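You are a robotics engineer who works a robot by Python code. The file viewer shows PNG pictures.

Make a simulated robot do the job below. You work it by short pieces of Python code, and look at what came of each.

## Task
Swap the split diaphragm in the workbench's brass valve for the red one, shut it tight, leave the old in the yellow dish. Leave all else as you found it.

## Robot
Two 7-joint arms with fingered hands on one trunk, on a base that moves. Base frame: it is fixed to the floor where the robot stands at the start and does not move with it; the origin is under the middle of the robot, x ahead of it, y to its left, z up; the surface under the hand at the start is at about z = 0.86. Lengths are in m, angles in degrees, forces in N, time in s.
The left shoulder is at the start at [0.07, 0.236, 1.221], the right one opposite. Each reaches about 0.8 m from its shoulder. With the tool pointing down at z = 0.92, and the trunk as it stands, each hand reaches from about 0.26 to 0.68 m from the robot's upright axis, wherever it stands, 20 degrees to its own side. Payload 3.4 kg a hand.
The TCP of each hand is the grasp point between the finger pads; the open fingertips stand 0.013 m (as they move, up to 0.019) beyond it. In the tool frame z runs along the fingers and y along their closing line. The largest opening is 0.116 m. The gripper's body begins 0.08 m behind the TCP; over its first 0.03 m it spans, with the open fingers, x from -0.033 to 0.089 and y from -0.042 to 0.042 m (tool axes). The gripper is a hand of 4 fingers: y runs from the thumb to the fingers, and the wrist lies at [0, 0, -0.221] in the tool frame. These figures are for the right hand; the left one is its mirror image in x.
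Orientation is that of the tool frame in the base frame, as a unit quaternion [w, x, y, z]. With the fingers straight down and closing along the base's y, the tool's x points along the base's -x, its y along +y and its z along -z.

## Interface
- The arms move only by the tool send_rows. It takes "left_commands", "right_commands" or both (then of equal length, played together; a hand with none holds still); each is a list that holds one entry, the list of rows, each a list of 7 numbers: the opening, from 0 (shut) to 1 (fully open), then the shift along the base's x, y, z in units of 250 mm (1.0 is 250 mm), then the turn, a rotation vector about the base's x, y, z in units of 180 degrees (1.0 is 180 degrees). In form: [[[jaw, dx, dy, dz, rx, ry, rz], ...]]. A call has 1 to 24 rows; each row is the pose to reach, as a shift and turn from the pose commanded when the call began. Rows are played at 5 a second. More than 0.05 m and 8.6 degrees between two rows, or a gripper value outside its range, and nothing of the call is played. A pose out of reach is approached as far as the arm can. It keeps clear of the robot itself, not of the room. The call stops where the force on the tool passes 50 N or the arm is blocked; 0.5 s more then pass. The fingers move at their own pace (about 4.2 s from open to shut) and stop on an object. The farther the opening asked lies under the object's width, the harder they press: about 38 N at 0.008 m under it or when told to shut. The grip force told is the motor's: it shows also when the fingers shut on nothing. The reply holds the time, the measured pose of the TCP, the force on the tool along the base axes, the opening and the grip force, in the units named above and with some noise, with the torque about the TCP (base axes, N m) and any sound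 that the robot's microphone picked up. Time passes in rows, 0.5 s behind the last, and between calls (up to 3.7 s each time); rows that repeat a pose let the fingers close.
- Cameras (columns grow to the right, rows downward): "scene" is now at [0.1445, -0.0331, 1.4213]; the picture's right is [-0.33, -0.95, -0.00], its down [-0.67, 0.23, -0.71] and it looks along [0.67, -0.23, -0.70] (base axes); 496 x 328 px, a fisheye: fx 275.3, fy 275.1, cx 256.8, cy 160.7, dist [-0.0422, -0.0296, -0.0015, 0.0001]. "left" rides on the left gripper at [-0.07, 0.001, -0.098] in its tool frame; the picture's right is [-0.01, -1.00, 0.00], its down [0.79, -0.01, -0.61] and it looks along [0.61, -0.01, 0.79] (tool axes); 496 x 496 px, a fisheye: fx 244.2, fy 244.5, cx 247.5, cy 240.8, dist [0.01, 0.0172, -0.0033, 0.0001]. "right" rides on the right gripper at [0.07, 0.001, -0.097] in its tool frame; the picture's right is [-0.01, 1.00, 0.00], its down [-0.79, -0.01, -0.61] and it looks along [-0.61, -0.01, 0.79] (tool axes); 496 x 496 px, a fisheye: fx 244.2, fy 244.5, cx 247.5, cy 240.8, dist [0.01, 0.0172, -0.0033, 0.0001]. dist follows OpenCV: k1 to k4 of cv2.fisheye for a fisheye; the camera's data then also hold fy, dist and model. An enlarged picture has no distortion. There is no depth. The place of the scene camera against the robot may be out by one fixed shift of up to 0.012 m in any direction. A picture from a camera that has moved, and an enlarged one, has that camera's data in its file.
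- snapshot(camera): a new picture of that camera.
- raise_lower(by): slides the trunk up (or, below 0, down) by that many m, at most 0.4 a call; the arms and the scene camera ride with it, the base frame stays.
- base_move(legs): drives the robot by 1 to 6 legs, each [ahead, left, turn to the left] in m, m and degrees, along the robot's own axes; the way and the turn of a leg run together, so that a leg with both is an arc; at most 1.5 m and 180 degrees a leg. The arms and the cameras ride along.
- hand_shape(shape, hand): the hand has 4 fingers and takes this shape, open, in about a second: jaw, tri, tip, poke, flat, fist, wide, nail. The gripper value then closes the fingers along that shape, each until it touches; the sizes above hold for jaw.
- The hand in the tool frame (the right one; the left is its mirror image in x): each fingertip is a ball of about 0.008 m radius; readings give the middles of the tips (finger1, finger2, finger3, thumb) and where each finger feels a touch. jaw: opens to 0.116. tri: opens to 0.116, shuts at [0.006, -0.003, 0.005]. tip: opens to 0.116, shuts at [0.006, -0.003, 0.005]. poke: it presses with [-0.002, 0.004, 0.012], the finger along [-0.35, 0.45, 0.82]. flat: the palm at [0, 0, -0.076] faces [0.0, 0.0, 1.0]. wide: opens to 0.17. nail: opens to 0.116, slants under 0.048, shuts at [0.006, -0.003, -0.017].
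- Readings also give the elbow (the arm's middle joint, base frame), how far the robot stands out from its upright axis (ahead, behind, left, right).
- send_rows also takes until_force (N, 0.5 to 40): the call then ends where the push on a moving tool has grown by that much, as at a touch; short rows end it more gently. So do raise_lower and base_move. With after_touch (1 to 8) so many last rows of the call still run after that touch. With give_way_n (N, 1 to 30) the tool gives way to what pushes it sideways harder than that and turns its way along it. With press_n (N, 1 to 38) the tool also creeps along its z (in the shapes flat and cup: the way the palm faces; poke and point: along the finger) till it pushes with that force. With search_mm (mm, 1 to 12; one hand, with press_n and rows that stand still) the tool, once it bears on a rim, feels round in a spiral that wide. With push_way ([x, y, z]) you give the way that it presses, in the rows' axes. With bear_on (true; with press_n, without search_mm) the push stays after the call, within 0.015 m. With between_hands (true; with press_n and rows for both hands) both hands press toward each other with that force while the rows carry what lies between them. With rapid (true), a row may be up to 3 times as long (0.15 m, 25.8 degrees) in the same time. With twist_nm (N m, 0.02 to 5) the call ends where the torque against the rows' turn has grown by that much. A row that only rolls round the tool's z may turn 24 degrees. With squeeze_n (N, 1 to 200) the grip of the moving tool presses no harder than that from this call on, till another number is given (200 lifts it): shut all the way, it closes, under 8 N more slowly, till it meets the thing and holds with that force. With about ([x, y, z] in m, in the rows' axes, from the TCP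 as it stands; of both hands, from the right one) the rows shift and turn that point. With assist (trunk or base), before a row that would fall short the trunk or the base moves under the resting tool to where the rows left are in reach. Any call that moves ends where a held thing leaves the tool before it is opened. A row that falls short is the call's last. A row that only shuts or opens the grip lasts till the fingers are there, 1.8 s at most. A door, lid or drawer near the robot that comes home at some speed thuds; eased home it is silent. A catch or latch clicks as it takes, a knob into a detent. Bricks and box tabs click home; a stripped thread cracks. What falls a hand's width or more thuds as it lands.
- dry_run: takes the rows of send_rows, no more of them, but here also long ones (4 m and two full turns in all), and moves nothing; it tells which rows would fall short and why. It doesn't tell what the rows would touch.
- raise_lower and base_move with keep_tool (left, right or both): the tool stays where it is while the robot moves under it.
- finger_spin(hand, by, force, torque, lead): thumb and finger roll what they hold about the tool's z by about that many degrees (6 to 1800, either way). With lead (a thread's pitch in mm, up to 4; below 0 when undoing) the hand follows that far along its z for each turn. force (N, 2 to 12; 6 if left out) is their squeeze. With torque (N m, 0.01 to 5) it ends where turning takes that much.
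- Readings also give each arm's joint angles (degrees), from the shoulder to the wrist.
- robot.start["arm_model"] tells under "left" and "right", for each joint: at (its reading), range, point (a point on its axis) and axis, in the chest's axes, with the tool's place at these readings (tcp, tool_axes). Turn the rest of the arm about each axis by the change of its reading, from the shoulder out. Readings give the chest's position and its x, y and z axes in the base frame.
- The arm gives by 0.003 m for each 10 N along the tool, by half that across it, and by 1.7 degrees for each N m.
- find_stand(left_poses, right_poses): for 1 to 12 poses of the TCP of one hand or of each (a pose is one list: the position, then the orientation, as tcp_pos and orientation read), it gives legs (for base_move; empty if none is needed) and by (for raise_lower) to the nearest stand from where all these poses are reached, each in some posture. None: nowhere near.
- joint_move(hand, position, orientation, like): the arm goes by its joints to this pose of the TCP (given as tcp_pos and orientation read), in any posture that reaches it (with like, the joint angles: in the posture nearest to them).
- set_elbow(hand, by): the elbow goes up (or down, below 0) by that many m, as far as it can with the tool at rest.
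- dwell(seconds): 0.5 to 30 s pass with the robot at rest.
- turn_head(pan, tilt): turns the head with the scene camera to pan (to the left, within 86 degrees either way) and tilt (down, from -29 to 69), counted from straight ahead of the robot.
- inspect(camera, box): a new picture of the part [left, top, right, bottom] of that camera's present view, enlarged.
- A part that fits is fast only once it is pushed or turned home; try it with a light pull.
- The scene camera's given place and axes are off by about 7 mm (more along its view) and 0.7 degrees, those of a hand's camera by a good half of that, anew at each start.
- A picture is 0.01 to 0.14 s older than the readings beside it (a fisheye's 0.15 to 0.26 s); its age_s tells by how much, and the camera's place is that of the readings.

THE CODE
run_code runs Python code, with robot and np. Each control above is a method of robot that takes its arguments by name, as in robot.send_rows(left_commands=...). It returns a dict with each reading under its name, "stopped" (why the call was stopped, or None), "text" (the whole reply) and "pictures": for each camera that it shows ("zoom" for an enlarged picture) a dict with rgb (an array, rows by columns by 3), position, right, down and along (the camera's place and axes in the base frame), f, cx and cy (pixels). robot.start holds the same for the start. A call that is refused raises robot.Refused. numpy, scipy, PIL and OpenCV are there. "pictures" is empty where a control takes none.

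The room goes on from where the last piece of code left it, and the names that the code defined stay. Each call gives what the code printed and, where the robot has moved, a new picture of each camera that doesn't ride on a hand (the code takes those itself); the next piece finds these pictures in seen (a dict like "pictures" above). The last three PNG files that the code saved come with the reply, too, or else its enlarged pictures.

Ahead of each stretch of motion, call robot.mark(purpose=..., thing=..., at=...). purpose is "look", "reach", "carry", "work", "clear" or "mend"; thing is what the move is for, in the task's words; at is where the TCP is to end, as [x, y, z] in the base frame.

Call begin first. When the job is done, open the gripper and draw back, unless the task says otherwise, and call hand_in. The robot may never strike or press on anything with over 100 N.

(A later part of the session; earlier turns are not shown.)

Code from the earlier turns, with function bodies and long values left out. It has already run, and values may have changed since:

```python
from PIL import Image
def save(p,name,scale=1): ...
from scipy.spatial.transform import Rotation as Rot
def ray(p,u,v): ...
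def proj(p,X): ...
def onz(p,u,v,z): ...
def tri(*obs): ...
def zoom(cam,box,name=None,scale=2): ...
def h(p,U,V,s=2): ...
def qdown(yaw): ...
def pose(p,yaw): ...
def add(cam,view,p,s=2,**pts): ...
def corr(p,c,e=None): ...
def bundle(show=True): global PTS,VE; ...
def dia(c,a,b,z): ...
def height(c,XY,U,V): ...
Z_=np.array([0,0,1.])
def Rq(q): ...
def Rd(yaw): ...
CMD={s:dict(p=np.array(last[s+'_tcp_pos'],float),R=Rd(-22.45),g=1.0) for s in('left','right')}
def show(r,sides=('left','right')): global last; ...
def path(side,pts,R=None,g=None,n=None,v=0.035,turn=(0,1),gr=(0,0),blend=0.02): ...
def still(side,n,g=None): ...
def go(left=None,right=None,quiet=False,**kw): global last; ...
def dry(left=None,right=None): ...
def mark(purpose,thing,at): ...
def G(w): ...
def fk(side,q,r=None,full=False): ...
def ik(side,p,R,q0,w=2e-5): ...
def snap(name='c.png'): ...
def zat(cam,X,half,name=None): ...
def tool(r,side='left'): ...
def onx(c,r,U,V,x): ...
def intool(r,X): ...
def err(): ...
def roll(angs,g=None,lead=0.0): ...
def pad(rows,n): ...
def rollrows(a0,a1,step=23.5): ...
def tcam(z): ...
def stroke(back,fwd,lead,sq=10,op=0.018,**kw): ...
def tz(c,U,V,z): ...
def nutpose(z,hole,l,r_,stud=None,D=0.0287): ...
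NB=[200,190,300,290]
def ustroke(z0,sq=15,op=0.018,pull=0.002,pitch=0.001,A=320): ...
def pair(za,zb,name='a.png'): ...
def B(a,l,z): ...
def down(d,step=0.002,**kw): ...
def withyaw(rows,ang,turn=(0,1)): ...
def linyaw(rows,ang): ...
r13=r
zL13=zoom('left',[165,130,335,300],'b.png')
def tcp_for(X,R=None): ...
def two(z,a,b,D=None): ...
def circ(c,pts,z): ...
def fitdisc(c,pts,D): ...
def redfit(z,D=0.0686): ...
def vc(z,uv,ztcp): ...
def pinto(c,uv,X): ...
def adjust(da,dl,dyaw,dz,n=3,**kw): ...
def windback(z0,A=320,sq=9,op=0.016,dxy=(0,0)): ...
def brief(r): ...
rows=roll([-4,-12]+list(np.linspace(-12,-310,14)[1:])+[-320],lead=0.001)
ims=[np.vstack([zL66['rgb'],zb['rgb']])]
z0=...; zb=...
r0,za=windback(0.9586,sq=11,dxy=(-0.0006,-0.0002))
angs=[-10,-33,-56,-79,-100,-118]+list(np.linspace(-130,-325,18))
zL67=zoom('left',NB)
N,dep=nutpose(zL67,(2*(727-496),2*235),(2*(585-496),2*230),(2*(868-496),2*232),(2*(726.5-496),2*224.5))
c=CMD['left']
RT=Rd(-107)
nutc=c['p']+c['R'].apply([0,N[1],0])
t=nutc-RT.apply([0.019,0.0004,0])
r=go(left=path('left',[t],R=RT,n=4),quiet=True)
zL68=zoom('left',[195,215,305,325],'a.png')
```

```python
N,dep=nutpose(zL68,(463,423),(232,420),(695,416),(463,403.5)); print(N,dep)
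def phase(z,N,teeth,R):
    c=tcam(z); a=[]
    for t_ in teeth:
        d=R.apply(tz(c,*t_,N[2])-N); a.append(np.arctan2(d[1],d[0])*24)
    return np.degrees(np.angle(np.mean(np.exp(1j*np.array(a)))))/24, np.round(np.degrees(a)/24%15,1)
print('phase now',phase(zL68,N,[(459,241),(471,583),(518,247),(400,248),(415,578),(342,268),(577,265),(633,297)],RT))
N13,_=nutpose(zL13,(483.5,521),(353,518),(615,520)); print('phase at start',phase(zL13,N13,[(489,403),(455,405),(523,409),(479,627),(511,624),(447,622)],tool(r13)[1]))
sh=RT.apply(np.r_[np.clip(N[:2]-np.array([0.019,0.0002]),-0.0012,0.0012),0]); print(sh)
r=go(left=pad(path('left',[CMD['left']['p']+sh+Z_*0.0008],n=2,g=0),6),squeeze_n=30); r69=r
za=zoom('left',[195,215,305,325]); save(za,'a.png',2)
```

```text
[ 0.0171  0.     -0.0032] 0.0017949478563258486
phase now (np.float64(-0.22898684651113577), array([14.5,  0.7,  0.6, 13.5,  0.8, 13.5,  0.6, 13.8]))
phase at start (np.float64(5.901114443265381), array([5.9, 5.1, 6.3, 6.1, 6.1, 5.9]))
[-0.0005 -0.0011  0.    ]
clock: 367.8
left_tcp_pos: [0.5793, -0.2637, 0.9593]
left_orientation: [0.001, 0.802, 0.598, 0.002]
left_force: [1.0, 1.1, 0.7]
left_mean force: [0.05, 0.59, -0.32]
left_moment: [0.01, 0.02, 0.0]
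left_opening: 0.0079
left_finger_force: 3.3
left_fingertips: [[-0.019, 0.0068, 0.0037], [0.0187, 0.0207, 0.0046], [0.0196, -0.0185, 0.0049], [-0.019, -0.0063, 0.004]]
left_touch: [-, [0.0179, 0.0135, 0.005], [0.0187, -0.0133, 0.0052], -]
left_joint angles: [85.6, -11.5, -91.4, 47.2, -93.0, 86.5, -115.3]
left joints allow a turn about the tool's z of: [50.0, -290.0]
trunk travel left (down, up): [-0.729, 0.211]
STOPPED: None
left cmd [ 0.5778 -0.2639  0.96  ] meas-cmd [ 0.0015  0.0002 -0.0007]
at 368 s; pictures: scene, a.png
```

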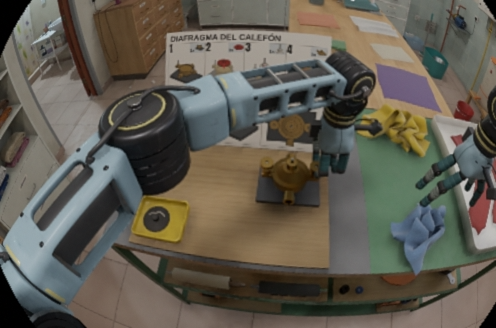

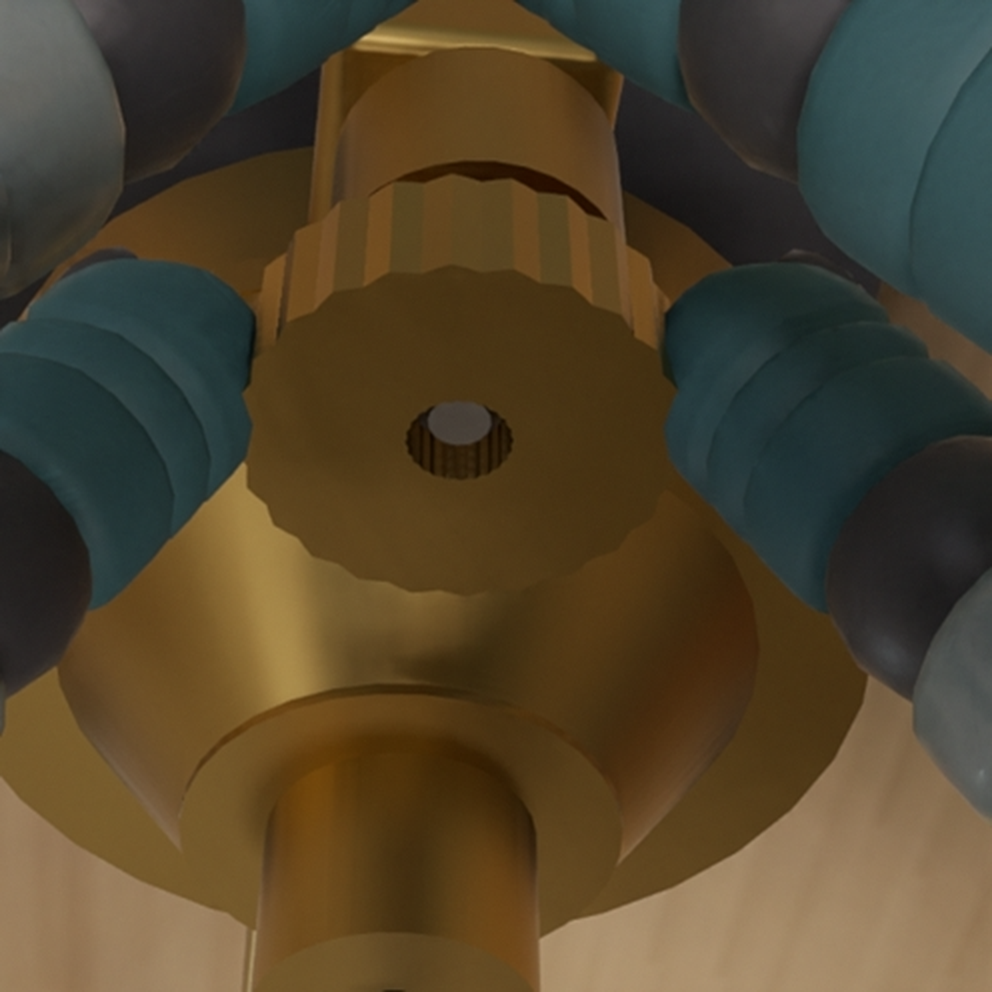

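```python
def turnabout(px,angs,**kw):
    c=CMD['left']; b=c['R'].apply([px,0.0003,0]); rows=[]
    for a in angs:
        d=b-Rot.from_euler('z',a,degrees=True).apply(b); rows.append([0.0,float(d[0]/0.25),float(d[1]/0.25),0,0,0,float(a/180)])
    r=go(left=rows,**kw); F=np.array(r['left_force']); b=tool(r)[1].apply([px,0,0]); print('torque about nut',r['left_moment'][2]-np.cross(b,F)[2],'yaw',np.degrees(np.arctan2(*(-tool(r)[1].apply([1,0,0]))[1::-1])))
    return r
mark('work','right nut of the brass valve',CMD['left']['p'])
r=turnabout(0.019,-np.arange(1,13)*2.0,twist_nm=0.22); r70=r
zb=zoom('left',[195,215,305,325],'a.png')
```

```text
clock: 371.1
left_tcp_pos: [0.5709, -0.2598, 0.9589]
left_orientation: [-0.001, 0.909, 0.416, 0.002]
left_force: [0.0, 0.3, -1.2]
left_moment: [-0.01, -0.03, 0.02]
left_opening: 0.0077
left_finger_force: 3.3
left_fingertips: [[-0.019, 0.0068, 0.0037], [0.0187, 0.0207, 0.0046], [0.0196, -0.0185, 0.0049], [-0.019, -0.0063, 0.004]]
left_touch: [-, [0.0185, 0.0145, 0.0042], [0.0178, -0.0134, 0.0048], -]
left_joint angles: [85.8, -9.7, -91.8, 51.5, -92.7, 86.5, -137.0]
left joints allow a turn about the tool's z of: [30.0, -310.0]
trunk travel left (down, up): [-0.729, 0.211]
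STOPPED: None
left cmd [ 0.571  -0.2599  0.96  ] meas-cmd [-0.0001  0.0001 -0.0011]
torque about nut 0.016274183012422175 yaw -130.81801873502124
at 371 s; pictures: scene, a.png
```

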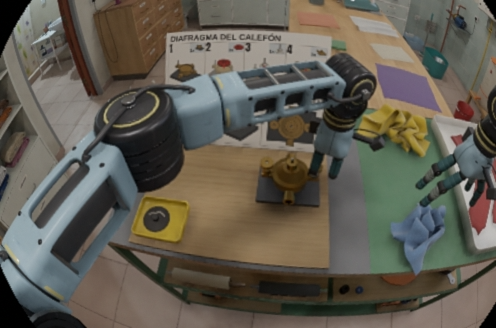

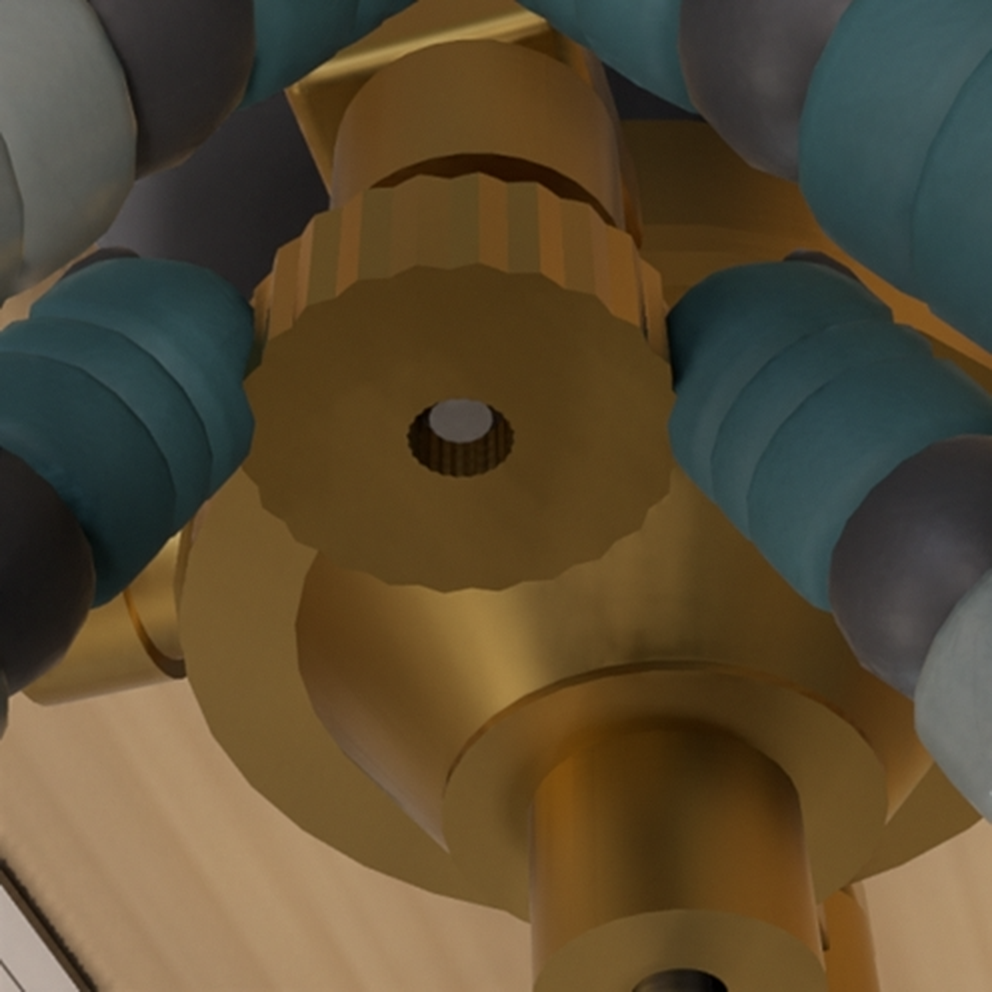

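```python
mark('mend','right nut of the brass valve',CMD['left']['p'])
c=CMD['left']; b=c['R'].apply([0.019,0.0003,0]); rows=still('left',1,G(0.034))
for a in (4,12,20,28,34,36):
    d=b-Rot.from_euler('z',a,degrees=True).apply(b); rows.append([G(0.034),float(d[0]/0.25),float(d[1]/0.25),0.001/0.25,0,0,float(a/180)])
r=go(left=rows,quiet=True); brief(r)
r=go(left=still('left',3,0),squeeze_n=28); r71=r
za=zoom('left',[195,215,305,325],'a.png')
```

```text
left cmd [ 0.5817 -0.2647  0.961 ] meas-cmd [ 0.0003 -0.0005 -0.0013]
F [0.1, 0.3, 0.1] M [0.01, -0.02, 0.03] tips y [0.0257, 0.025, -0.0247, -0.0247] j7 -105.1 ['clock: 374.0']
clock: 379.5
left_tcp_pos: [0.582, -0.2651, 0.9596]
left_orientation: [-0.001, 0.737, 0.676, 0.002]
left_force: [0.1, -0.1, -0.7]
left_mean force: [-0.25, -0.22, -0.06]
left_moment: [0.03, 0.04, 0.02]
left_opening: 0.0081
left_finger_force: 3.0
left_fingertips: [[-0.0194, 0.0071, 0.0032], [0.0191, 0.0199, 0.0051], [0.0188, -0.0199, 0.0055], [-0.0194, -0.006, 0.004]]
left_touch: [-, [0.0205, 0.014, 0.0046], [0.0186, -0.0132, 0.0045], -]
left_joint angles: [85.8, -12.5, -91.5, 44.9, -92.7, 86.6, -105.1]
left joints allow a turn about the tool's z of: [60.0, -280.0]
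trunk travel left (down, up): [-0.729, 0.211]
STOPPED: None
left cmd [ 0.5817 -0.2647  0.961 ] meas-cmd [ 0.0003 -0.0004 -0.0014]
at 380 s; pictures: scene, a.png
```

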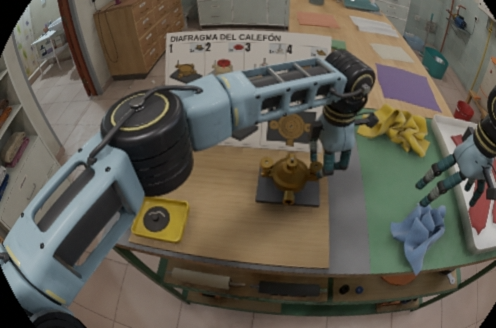

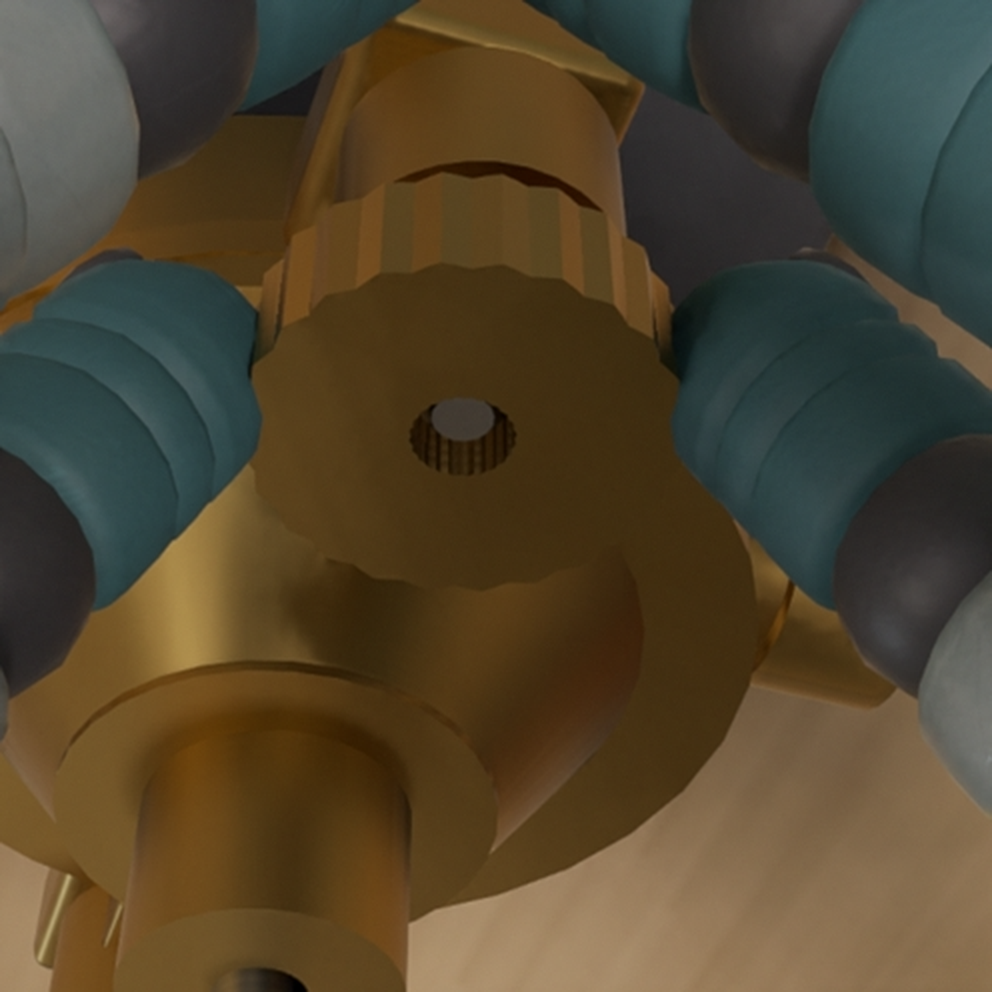

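```python
c=CMD['left']; nutc=c['p']+c['R'].apply([0.0187,0.0,0]); R85=Rd(85)
t=nutc-R85.apply([-0.0187,0.0003,0]); t[2]=0.9608; print(t-c['p'])
mark('reach','right nut of the brass valve',t)
g=G(0.037); d=(t-c['p'])/0.25
rows=still('left',1,g)+[[g,0,0,0.008/0.25,0,0,0],[g,0,0,0.019/0.25,0,0,0]]
for a in rollrows(0,180): rows.append([g,0,0,0.021/0.25,0,0,float(a/180)])
rows+=[[g,float(d[0]),float(d[1]),float(d[2]+z/0.25),0,0,1.0] for z in (0.015,0.006,0)]
r=go(left=rows,quiet=True); brief(r); r72=r
PB=[195,140,305,250]; zL72=zoom('left',PB,'a.png')
```

```text
[ 0.0003 -0.     -0.0002]
Traceback (most recent call last):
  File "code91", line 8, in <module>
    r=go(left=rows,quiet=True); brief(r); r72=r
  File "code10", line 41, in go
    r=robot.send_rows(**{k+'_commands':[v] for k,v in rs.items()},**kw); LOG.append(r)
Refused: row 4 steps farther than a row can; nothing moved
at 380 s; pictures: scene
```

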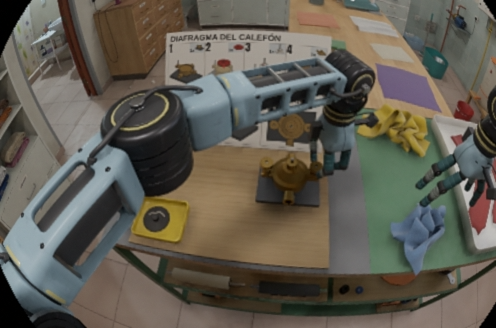

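```python
rows=still('left',1,g)+[[g,0,0,0.009/0.25,0,0,0],[g,0,0,0.021/0.25,0,0,2/180]]
for a in rollrows(2,178): rows.append([g,0,0,0.021/0.25,0,0,float(a/180)])
rows+=[[g,float(d[0]),float(d[1]),float(d[2]+z/0.25),0,0,1.0] for z in (0.015,0.006,0)]
r=go(left=rows,quiet=True); brief(r); r72=r
PB=[195,140,305,250]; zL72=zoom('left',PB,'a.png')
```

```text
left cmd [ 0.582  -0.2647  0.9608] meas-cmd [ 0.0005 -0.0007 -0.0007]
F [-0.2, 0.0, 1.0] M [-0.01, -0.03, 0.02] tips y [0.0261, 0.0274, -0.0263, -0.0262] j7 74.9 ['clock: 386.1']
at 386 s; pictures: scene, a.png
```

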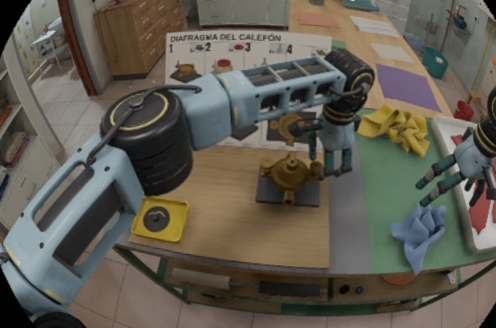

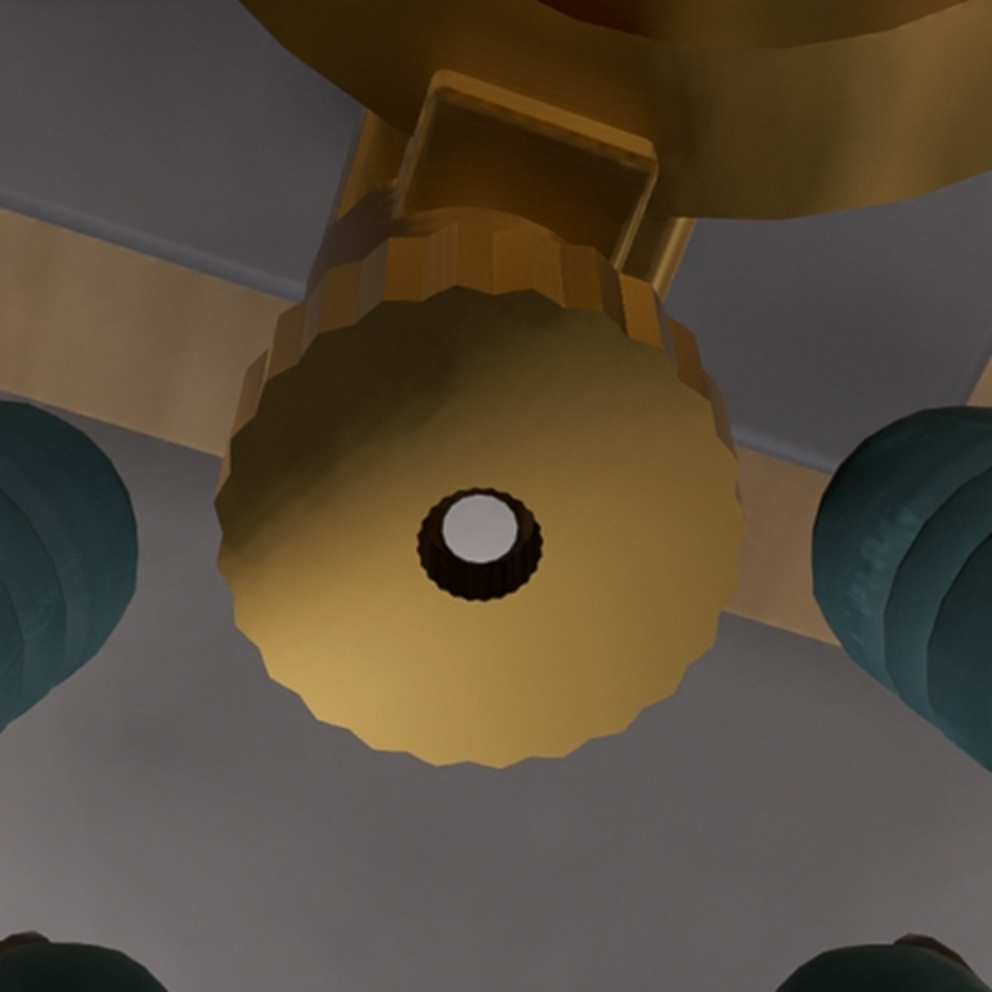

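```python
N,dep=nutpose(zL72,(480,545),(213,530),(747,530),(480,529)); print(N,dep)
print(phase(zL72,N,[(458,286),(533,289),(386,301),(499,769),(436,767),(565,757),(214,502),(746,525)],tool(r72)[1]))
r=go(left=still('left',3,0),squeeze_n=28); r73=r; za=zoom('left',PB)
if r['left_finger_force']>15:
    mark('work','right nut of the brass valve',CMD['left']['p'])
    r=turnabout(-0.019,-np.arange(1,16)*2.0,twist_nm=0.22); r74=r
zb=zoom('left',PB); Image.fromarray(np.hstack([za['rgb'],zb['rgb']])).resize((1984,992),Image.LANCZOS).save('a.png')
```

```text
[-0.0198 -0.0005  0.0011] 0.0018804210569420277
(np.float64(0.8185969032350511), array([0.7, 0.7, 0.4, 0.7, 1.1, 1.2, 0.9, 0.8]))
clock: 389.0
left_tcp_pos: [0.5834, -0.2663, 0.9604]
left_orientation: [0.0, -0.678, 0.735, 0.001]
left_force: [1.2, -3.6, -0.7]
left_mean force: [0.37, -0.74, 0.12]
left_moment: [-0.06, -0.01, 0.01]
left_opening: 0.0146
left_finger_force: 23.4
left_fingertips: [[-0.0181, 0.0189, 0.0044], [0.0189, 0.0064, 0.0041], [0.0184, -0.0042, 0.0036], [-0.0188, -0.0178, 0.0047]]
left_touch: [[-0.0194, 0.014, 0.0035], -, -, [-0.0196, -0.0136, 0.0047]]
left_joint angles: [85.7, -12.4, -91.3, 44.7, -92.7, 86.6, 74.9]
left joints allow a turn about the tool's z of: [240.0, -100.0]
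trunk travel left (down, up): [-0.729, 0.211]
STOPPED: None
left cmd [ 0.582  -0.2647  0.9608] meas-cmd [ 0.0014 -0.0016 -0.0004]
clock: 394.1
left_tcp_pos: [0.5758, -0.2634, 0.9594]
left_orientation: [-0.002, -0.528, 0.849, 0.003]
left_force: [-0.4, -0.5, 0.0]
left_moment: [-0.01, 0.04, 0.22]
left_opening: 0.0148
left_finger_force: 27.8
left_fingertips: [[-0.0181, 0.0189, 0.0044], [0.0193, 0.0053, 0.0042], [0.0184, -0.0042, 0.0036], [-0.0188, -0.0178, 0.0047]]
left_touch: [[-0.0187, 0.0138, 0.0044], -, -, [-0.0193, -0.0131, 0.0043]]
left_joint angles: [85.7, -11.3, -91.6, 47.7, -92.4, 86.7, 55.2]
left joints allow a turn about the tool's z of: [220.0, -110.0]
trunk travel left (down, up): [-0.729, 0.211]
stopped in row 12 (left hand): the torque grew by the amount asked; the commanded pose is now the measured one
STOPPED: stopped in row 12 (left hand): the torque grew by the amount asked; the commanded pose is now the measured one
left cmd [ 0.5758 -0.2634  0.9594] meas-cmd [0. 0. 0.]
torque about nut 0.21738433190142437 yaw 63.75568006554992
at 394 s; pictures: scene, a.png
```

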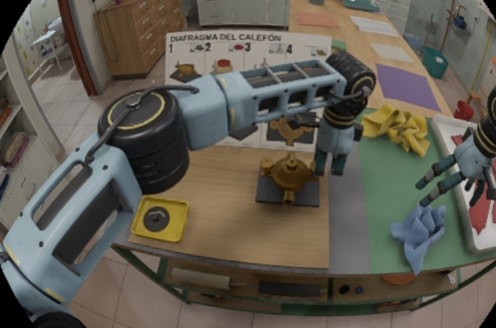

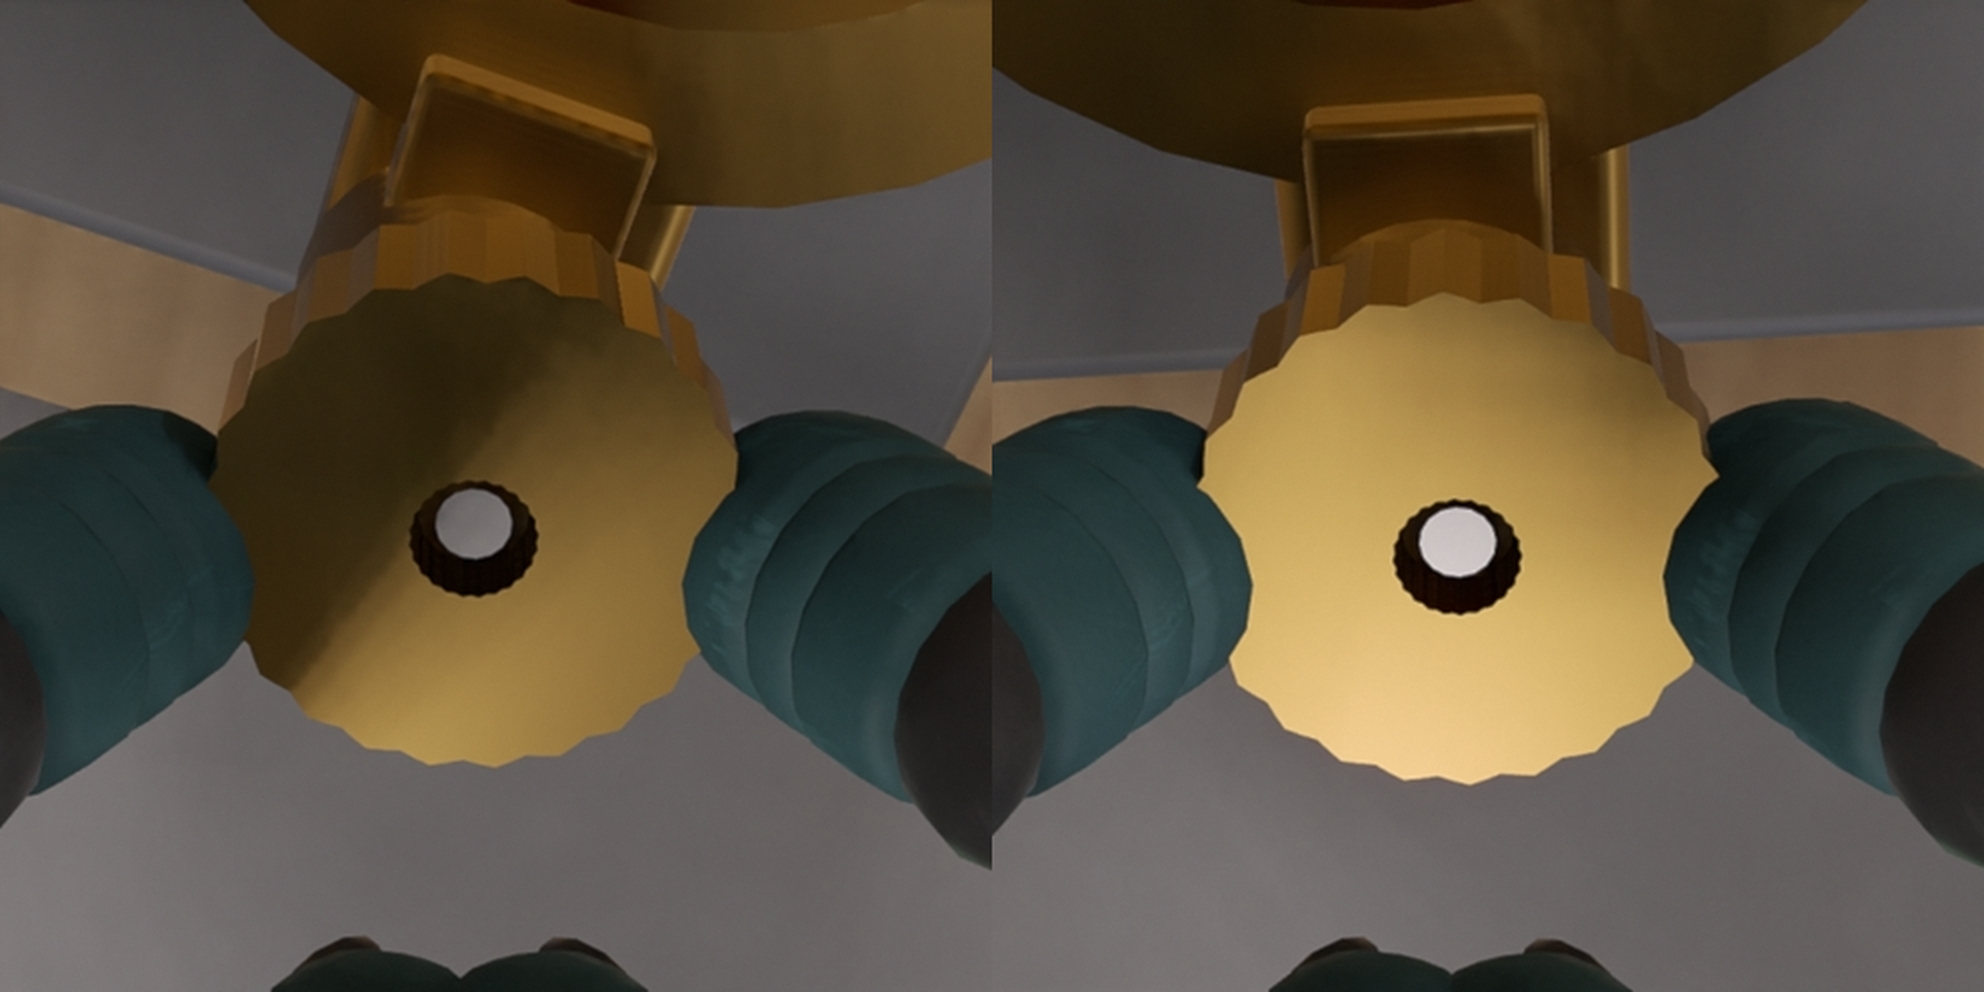

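```python
p=CMD['left']['p']; g=G(0.037)
mark('clear','right nut of the brass valve',p+Z_*0.025)
r=go(left=still('left',1,g)+[[g,0,0,z/0.25,0,0,0] for z in (0.005,0.015,0.027)],quiet=True); r75=r
zL75=zoom('left',[195,120,305,230],'b.png')
RL=Rd(-78); t=np.array([0.6258,-0.1490,0])-RL.apply([-0.0187,0.0003,0]); t[2]=0.9602
mark('reach','left nut of the brass valve',t)
p=CMD['left']['p']; n=18
rows=path('left',[np.r_[p[:2],1.008],np.r_[t[:2],1.008],t+Z_*0.02],R=RL,blend=0.025,n=n)
rv=np.array(rows[-1][4:]); w_=np.ones(n); w_[0]=w_[-1]=0.5; e=np.cumsum(w_)/w_.sum()
for w,k in zip(rows,e): w[4:]=[float(x) for x in rv*k]
print(rv*180)
r=go(left=rows,quiet=True); r76=r; brief(r)
zL76=zoom('left',[185,115,315,245],'a.png')
```

```text
left cmd [ 0.5758 -0.2634  0.9864] meas-cmd [ 0.0004 -0.001  -0.0003]
[  -0.5387    0.0501 -141.7549]
left cmd [ 0.6216 -0.1308  0.9802] meas-cmd [-0.0006 -0.0001 -0.0005]
F [-0.3, 0.0, 0.2] M [0.03, 0.0, 0.02] tips y [0.0275, 0.0262, -0.0263, -0.0269] j7 -83.7 ['clock: 400.3']
at 400 s; pictures: scene, b.png, a.png
```

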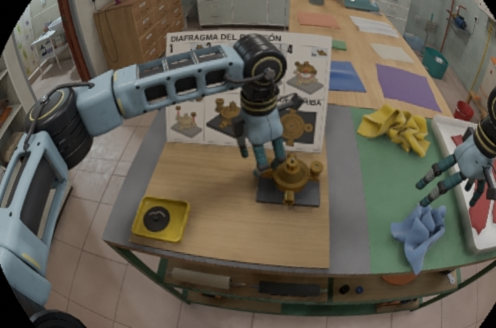

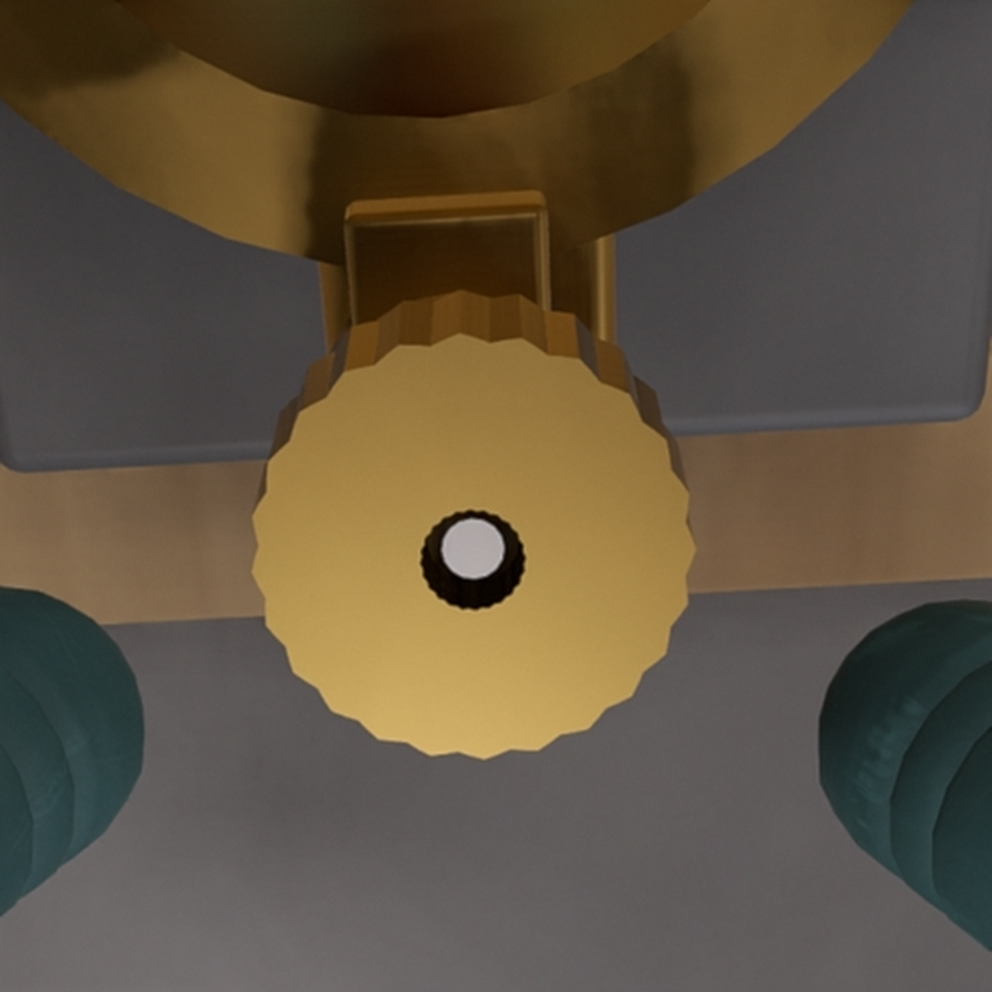

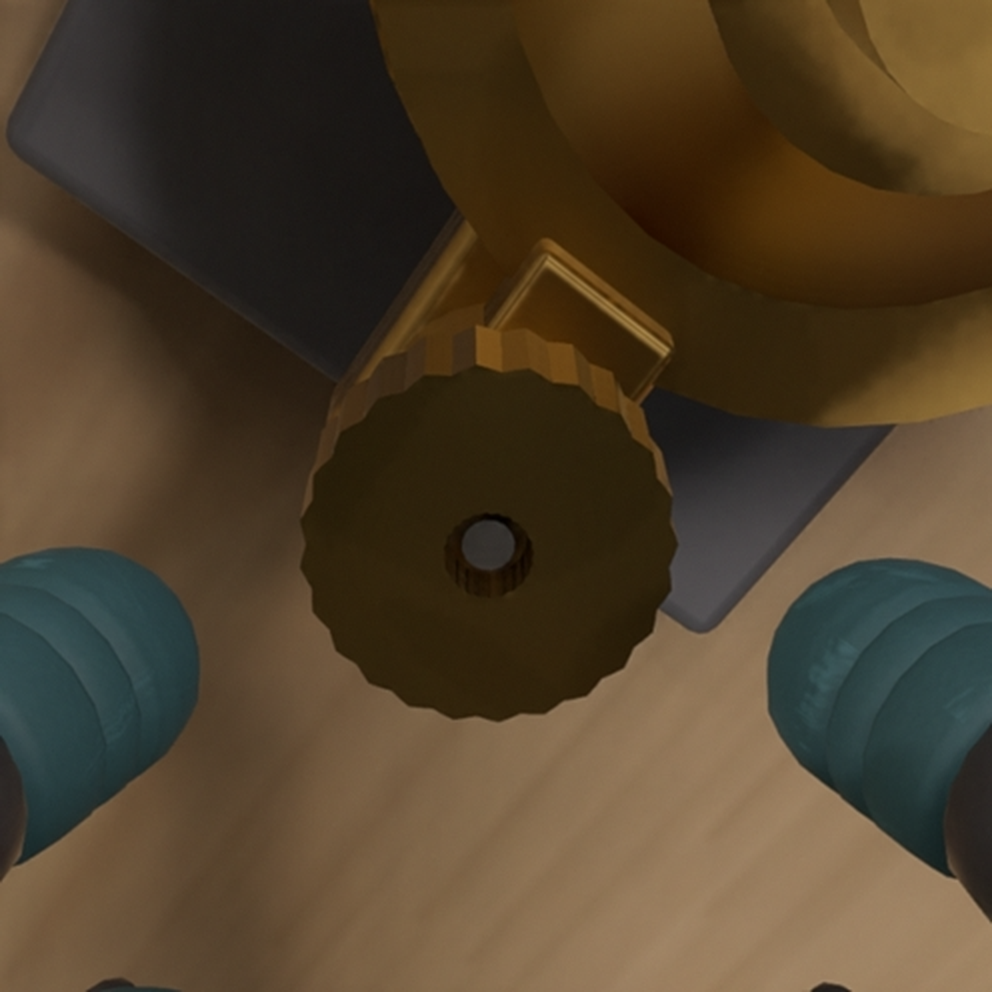

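```python
print('right',nutpose(zL75,(473,560),(250,550),(697,550),(473,548.5)))
N,dep=nutpose(zL76,(488.5,555),(298,545),(679,545),(488.5,545)); print(N,dep)
sh=RL.apply(np.r_[np.clip(N[:2]-np.array([-0.0187,0.0002]),-0.002,0.002),0]); print(sh)
t=CMD['left']['p']+sh-Z_*0.020
r=go(left=path('left',[t+Z_*0.012,t],n=5,blend=0.004),until_force=3,quiet=True)
if not r['stopped']:
    r=go(left=still('left',3,0),squeeze_n=28); r77=r; za=zoom('left',PB)
    if r['left_finger_force']>15:
        mark('work','left nut of the brass valve',CMD['left']['p'])
        r=turnabout(-0.019,-np.arange(1,21)*2.0,twist_nm=0.22); r78=r
zb=zoom('left',PB); Image.fromarray(np.hstack([za['rgb'],zb['rgb']])).resize((1984,992),Image.LANCZOS).save('a.png')
```

```text
right (array([-0.0205, -0.0002,  0.0227]), np.float64(0.0018785122158382628))
[-0.0193 -0.0011  0.0198] 0.0018491949979511785
[-0.0011 -0.0008  0.    ]
left cmd [ 0.6205 -0.1316  0.9602] meas-cmd [0.0013 0.0008 0.0008]
clock: 405.1
left_tcp_pos: [0.6214, -0.1306, 0.9605]
left_orientation: [-0.002, 0.632, 0.775, 0.0]
left_force: [-1.1, 0.0, -0.2]
left_mean force: [-0.14, -0.01, 0.13]
left_moment: [0.07, -0.06, 0.02]
left_opening: 0.0144
left_finger_force: 27.2
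left_fingertips: [[-0.0188, 0.0187, 0.0039], [0.0191, 0.0039, 0.0039], [0.019, -0.0056, 0.0044], [-0.0191, -0.0173, 0.0026]]
left_touch: [[-0.0193, 0.0139, 0.0039], -, -, [-0.0192, -0.0125, 0.003]]
left_joint angles: [85.9, 19.9, -91.5, 82.1, -93.4, 86.7, -83.5]
left joints allow a turn about the tool's z of: [80.0, -270.0]
trunk travel left (down, up): [-0.729, 0.211]
STOPPED: None
left cmd [ 0.6205 -0.1316  0.9602] meas-cmd [0.0009 0.001  0.0003]
clock: 407.1
left_tcp_pos: [0.623, -0.1306, 0.9607]
left_orientation: [-0.003, 0.688, 0.725, 0.002]
left_force: [-0.4, 1.3, 0.2]
left_moment: [0.02, -0.07, 0.15]
left_opening: 0.0144
left_finger_force: 27.8
left_fingertips: [[-0.0188, 0.0187, 0.0039], [0.0191, 0.0039, 0.0039], [0.019, -0.0056, 0.0044], [-0.0181, -0.0179, 0.0028]]
left_touch: [[-0.0191, 0.0146, 0.004], -, -, [-0.0183, -0.0124, 0.003]]
left_joint angles: [86.0, 19.7, -91.6, 81.4, -93.3, 86.7, -92.9]
left joints allow a turn about the tool's z of: [70.0, -260.0]
trunk travel left (down, up): [-0.729, 0.211]
stopped in row 6 (left hand): the torque grew by the amount asked; the commanded pose is now the measured one
STOPPED: stopped in row 6 (left hand): the torque grew by the amount asked; the commanded pose is now the measured one
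left cmd [ 0.623  -0.1306  0.9607] meas-cmd [0. 0. 0.]
torque about nut 0.15629686180531782 yaw -87.00030767603502
at 407 s; pictures: scene, a.png
```

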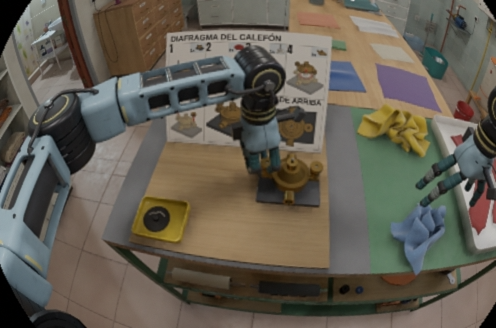

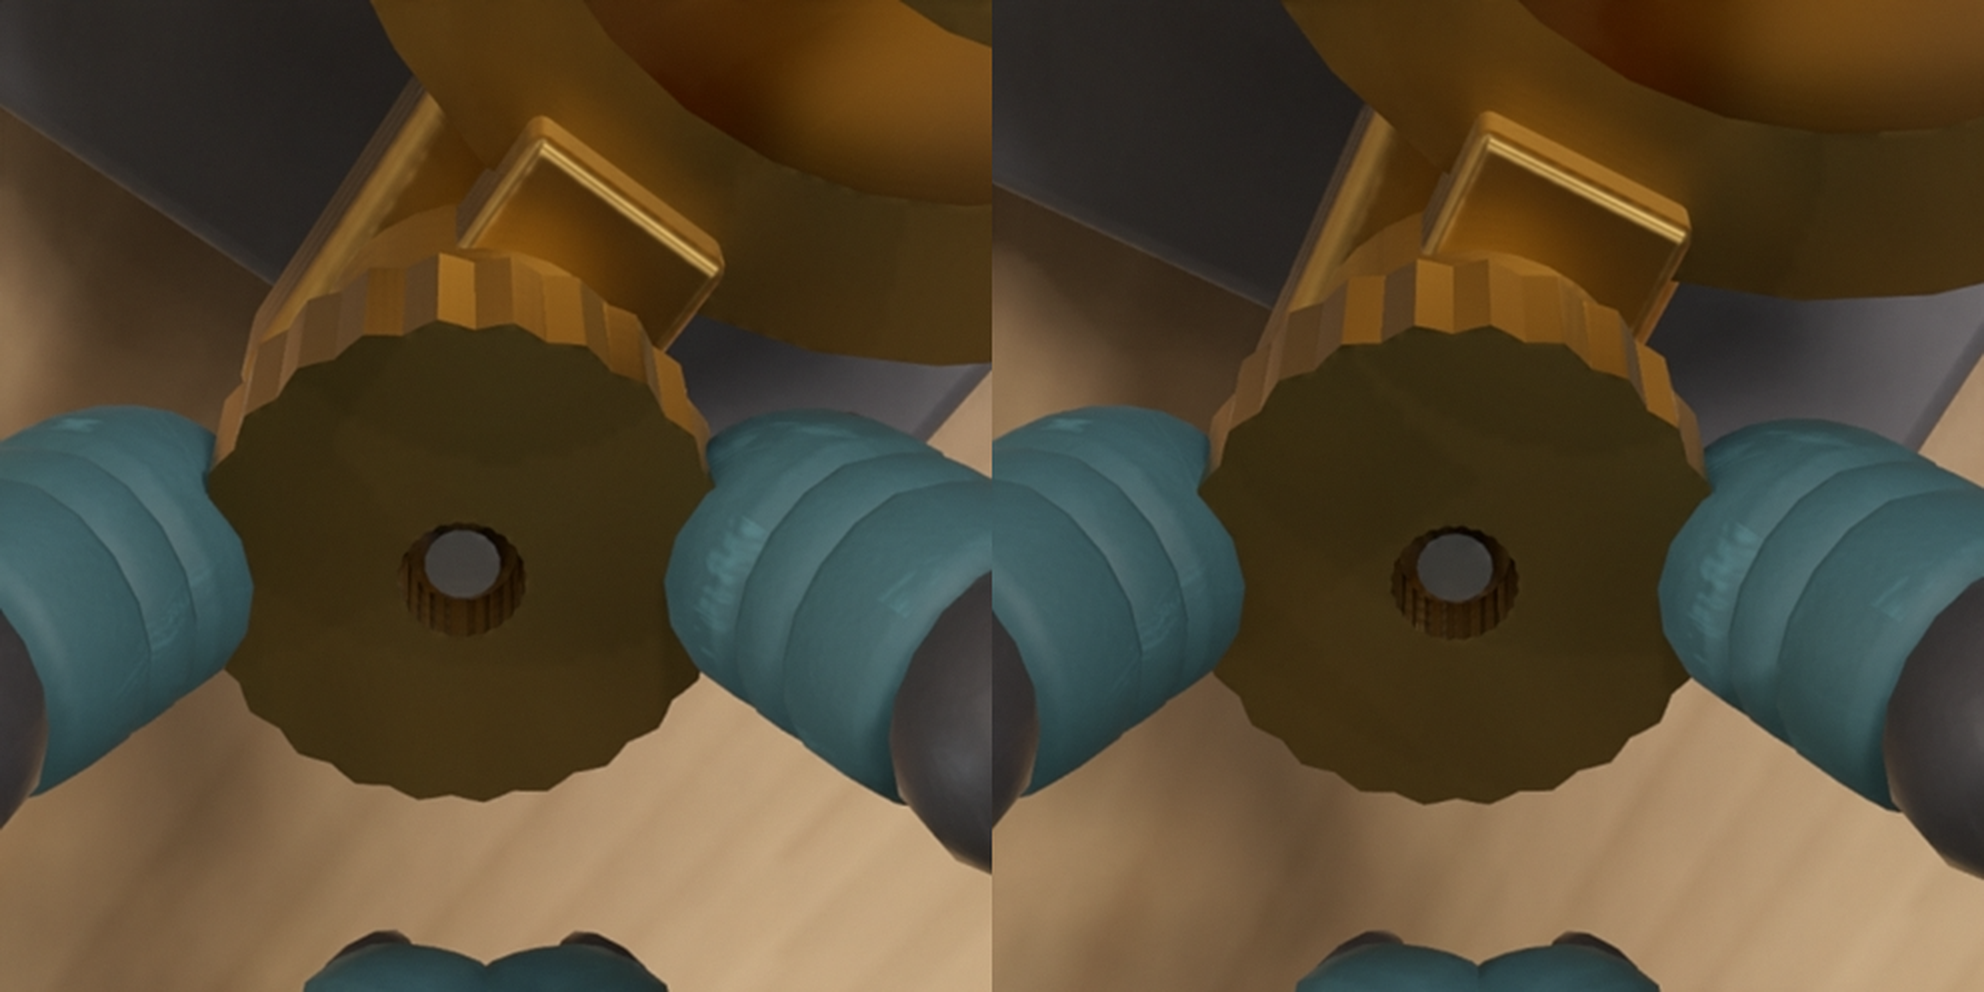

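```python
za=zb
r=turnabout(-0.019,-np.arange(1,9)*1.5,twist_nm=0.11); r79=r
zb=zoom('left',PB); Image.fromarray(np.hstack([za['rgb'],zb['rgb']])).resize((1984,992),Image.LANCZOS).save('a.png')
```

```text
clock: 408.5
left_tcp_pos: [0.6249, -0.1302, 0.9589]
left_orientation: [-0.002, 0.71, 0.704, 0.002]
left_force: [-0.6, -0.3, 0.4]
left_moment: [0.02, -0.07, 0.22]
left_opening: 0.0144
left_finger_force: 27.3
left_fingertips: [[-0.0188, 0.0187, 0.0039], [0.0191, 0.0039, 0.0039], [0.019, -0.0056, 0.0044], [-0.0181, -0.0179, 0.0028]]
left_touch: [[-0.0185, 0.0144, 0.0044], -, -, [-0.0187, -0.0138, 0.0035]]
left_joint angles: [86.0, 19.7, -91.7, 81.2, -93.3, 86.7, -96.2]
left joints allow a turn about the tool's z of: [70.0, -270.0]
trunk travel left (down, up): [-0.729, 0.211]
stopped in row 4 (left hand): the torque grew by the amount asked; the commanded pose is now the measured one
STOPPED: stopped in row 4 (left hand): the torque grew by the amount asked; the commanded pose is now the measured one
left cmd [ 0.6249 -0.1302  0.9589] meas-cmd [0. 0. 0.]
torque about nut 0.23135103488562844 yaw -90.48624521185401
at 409 s; pictures: scene, a.png
```

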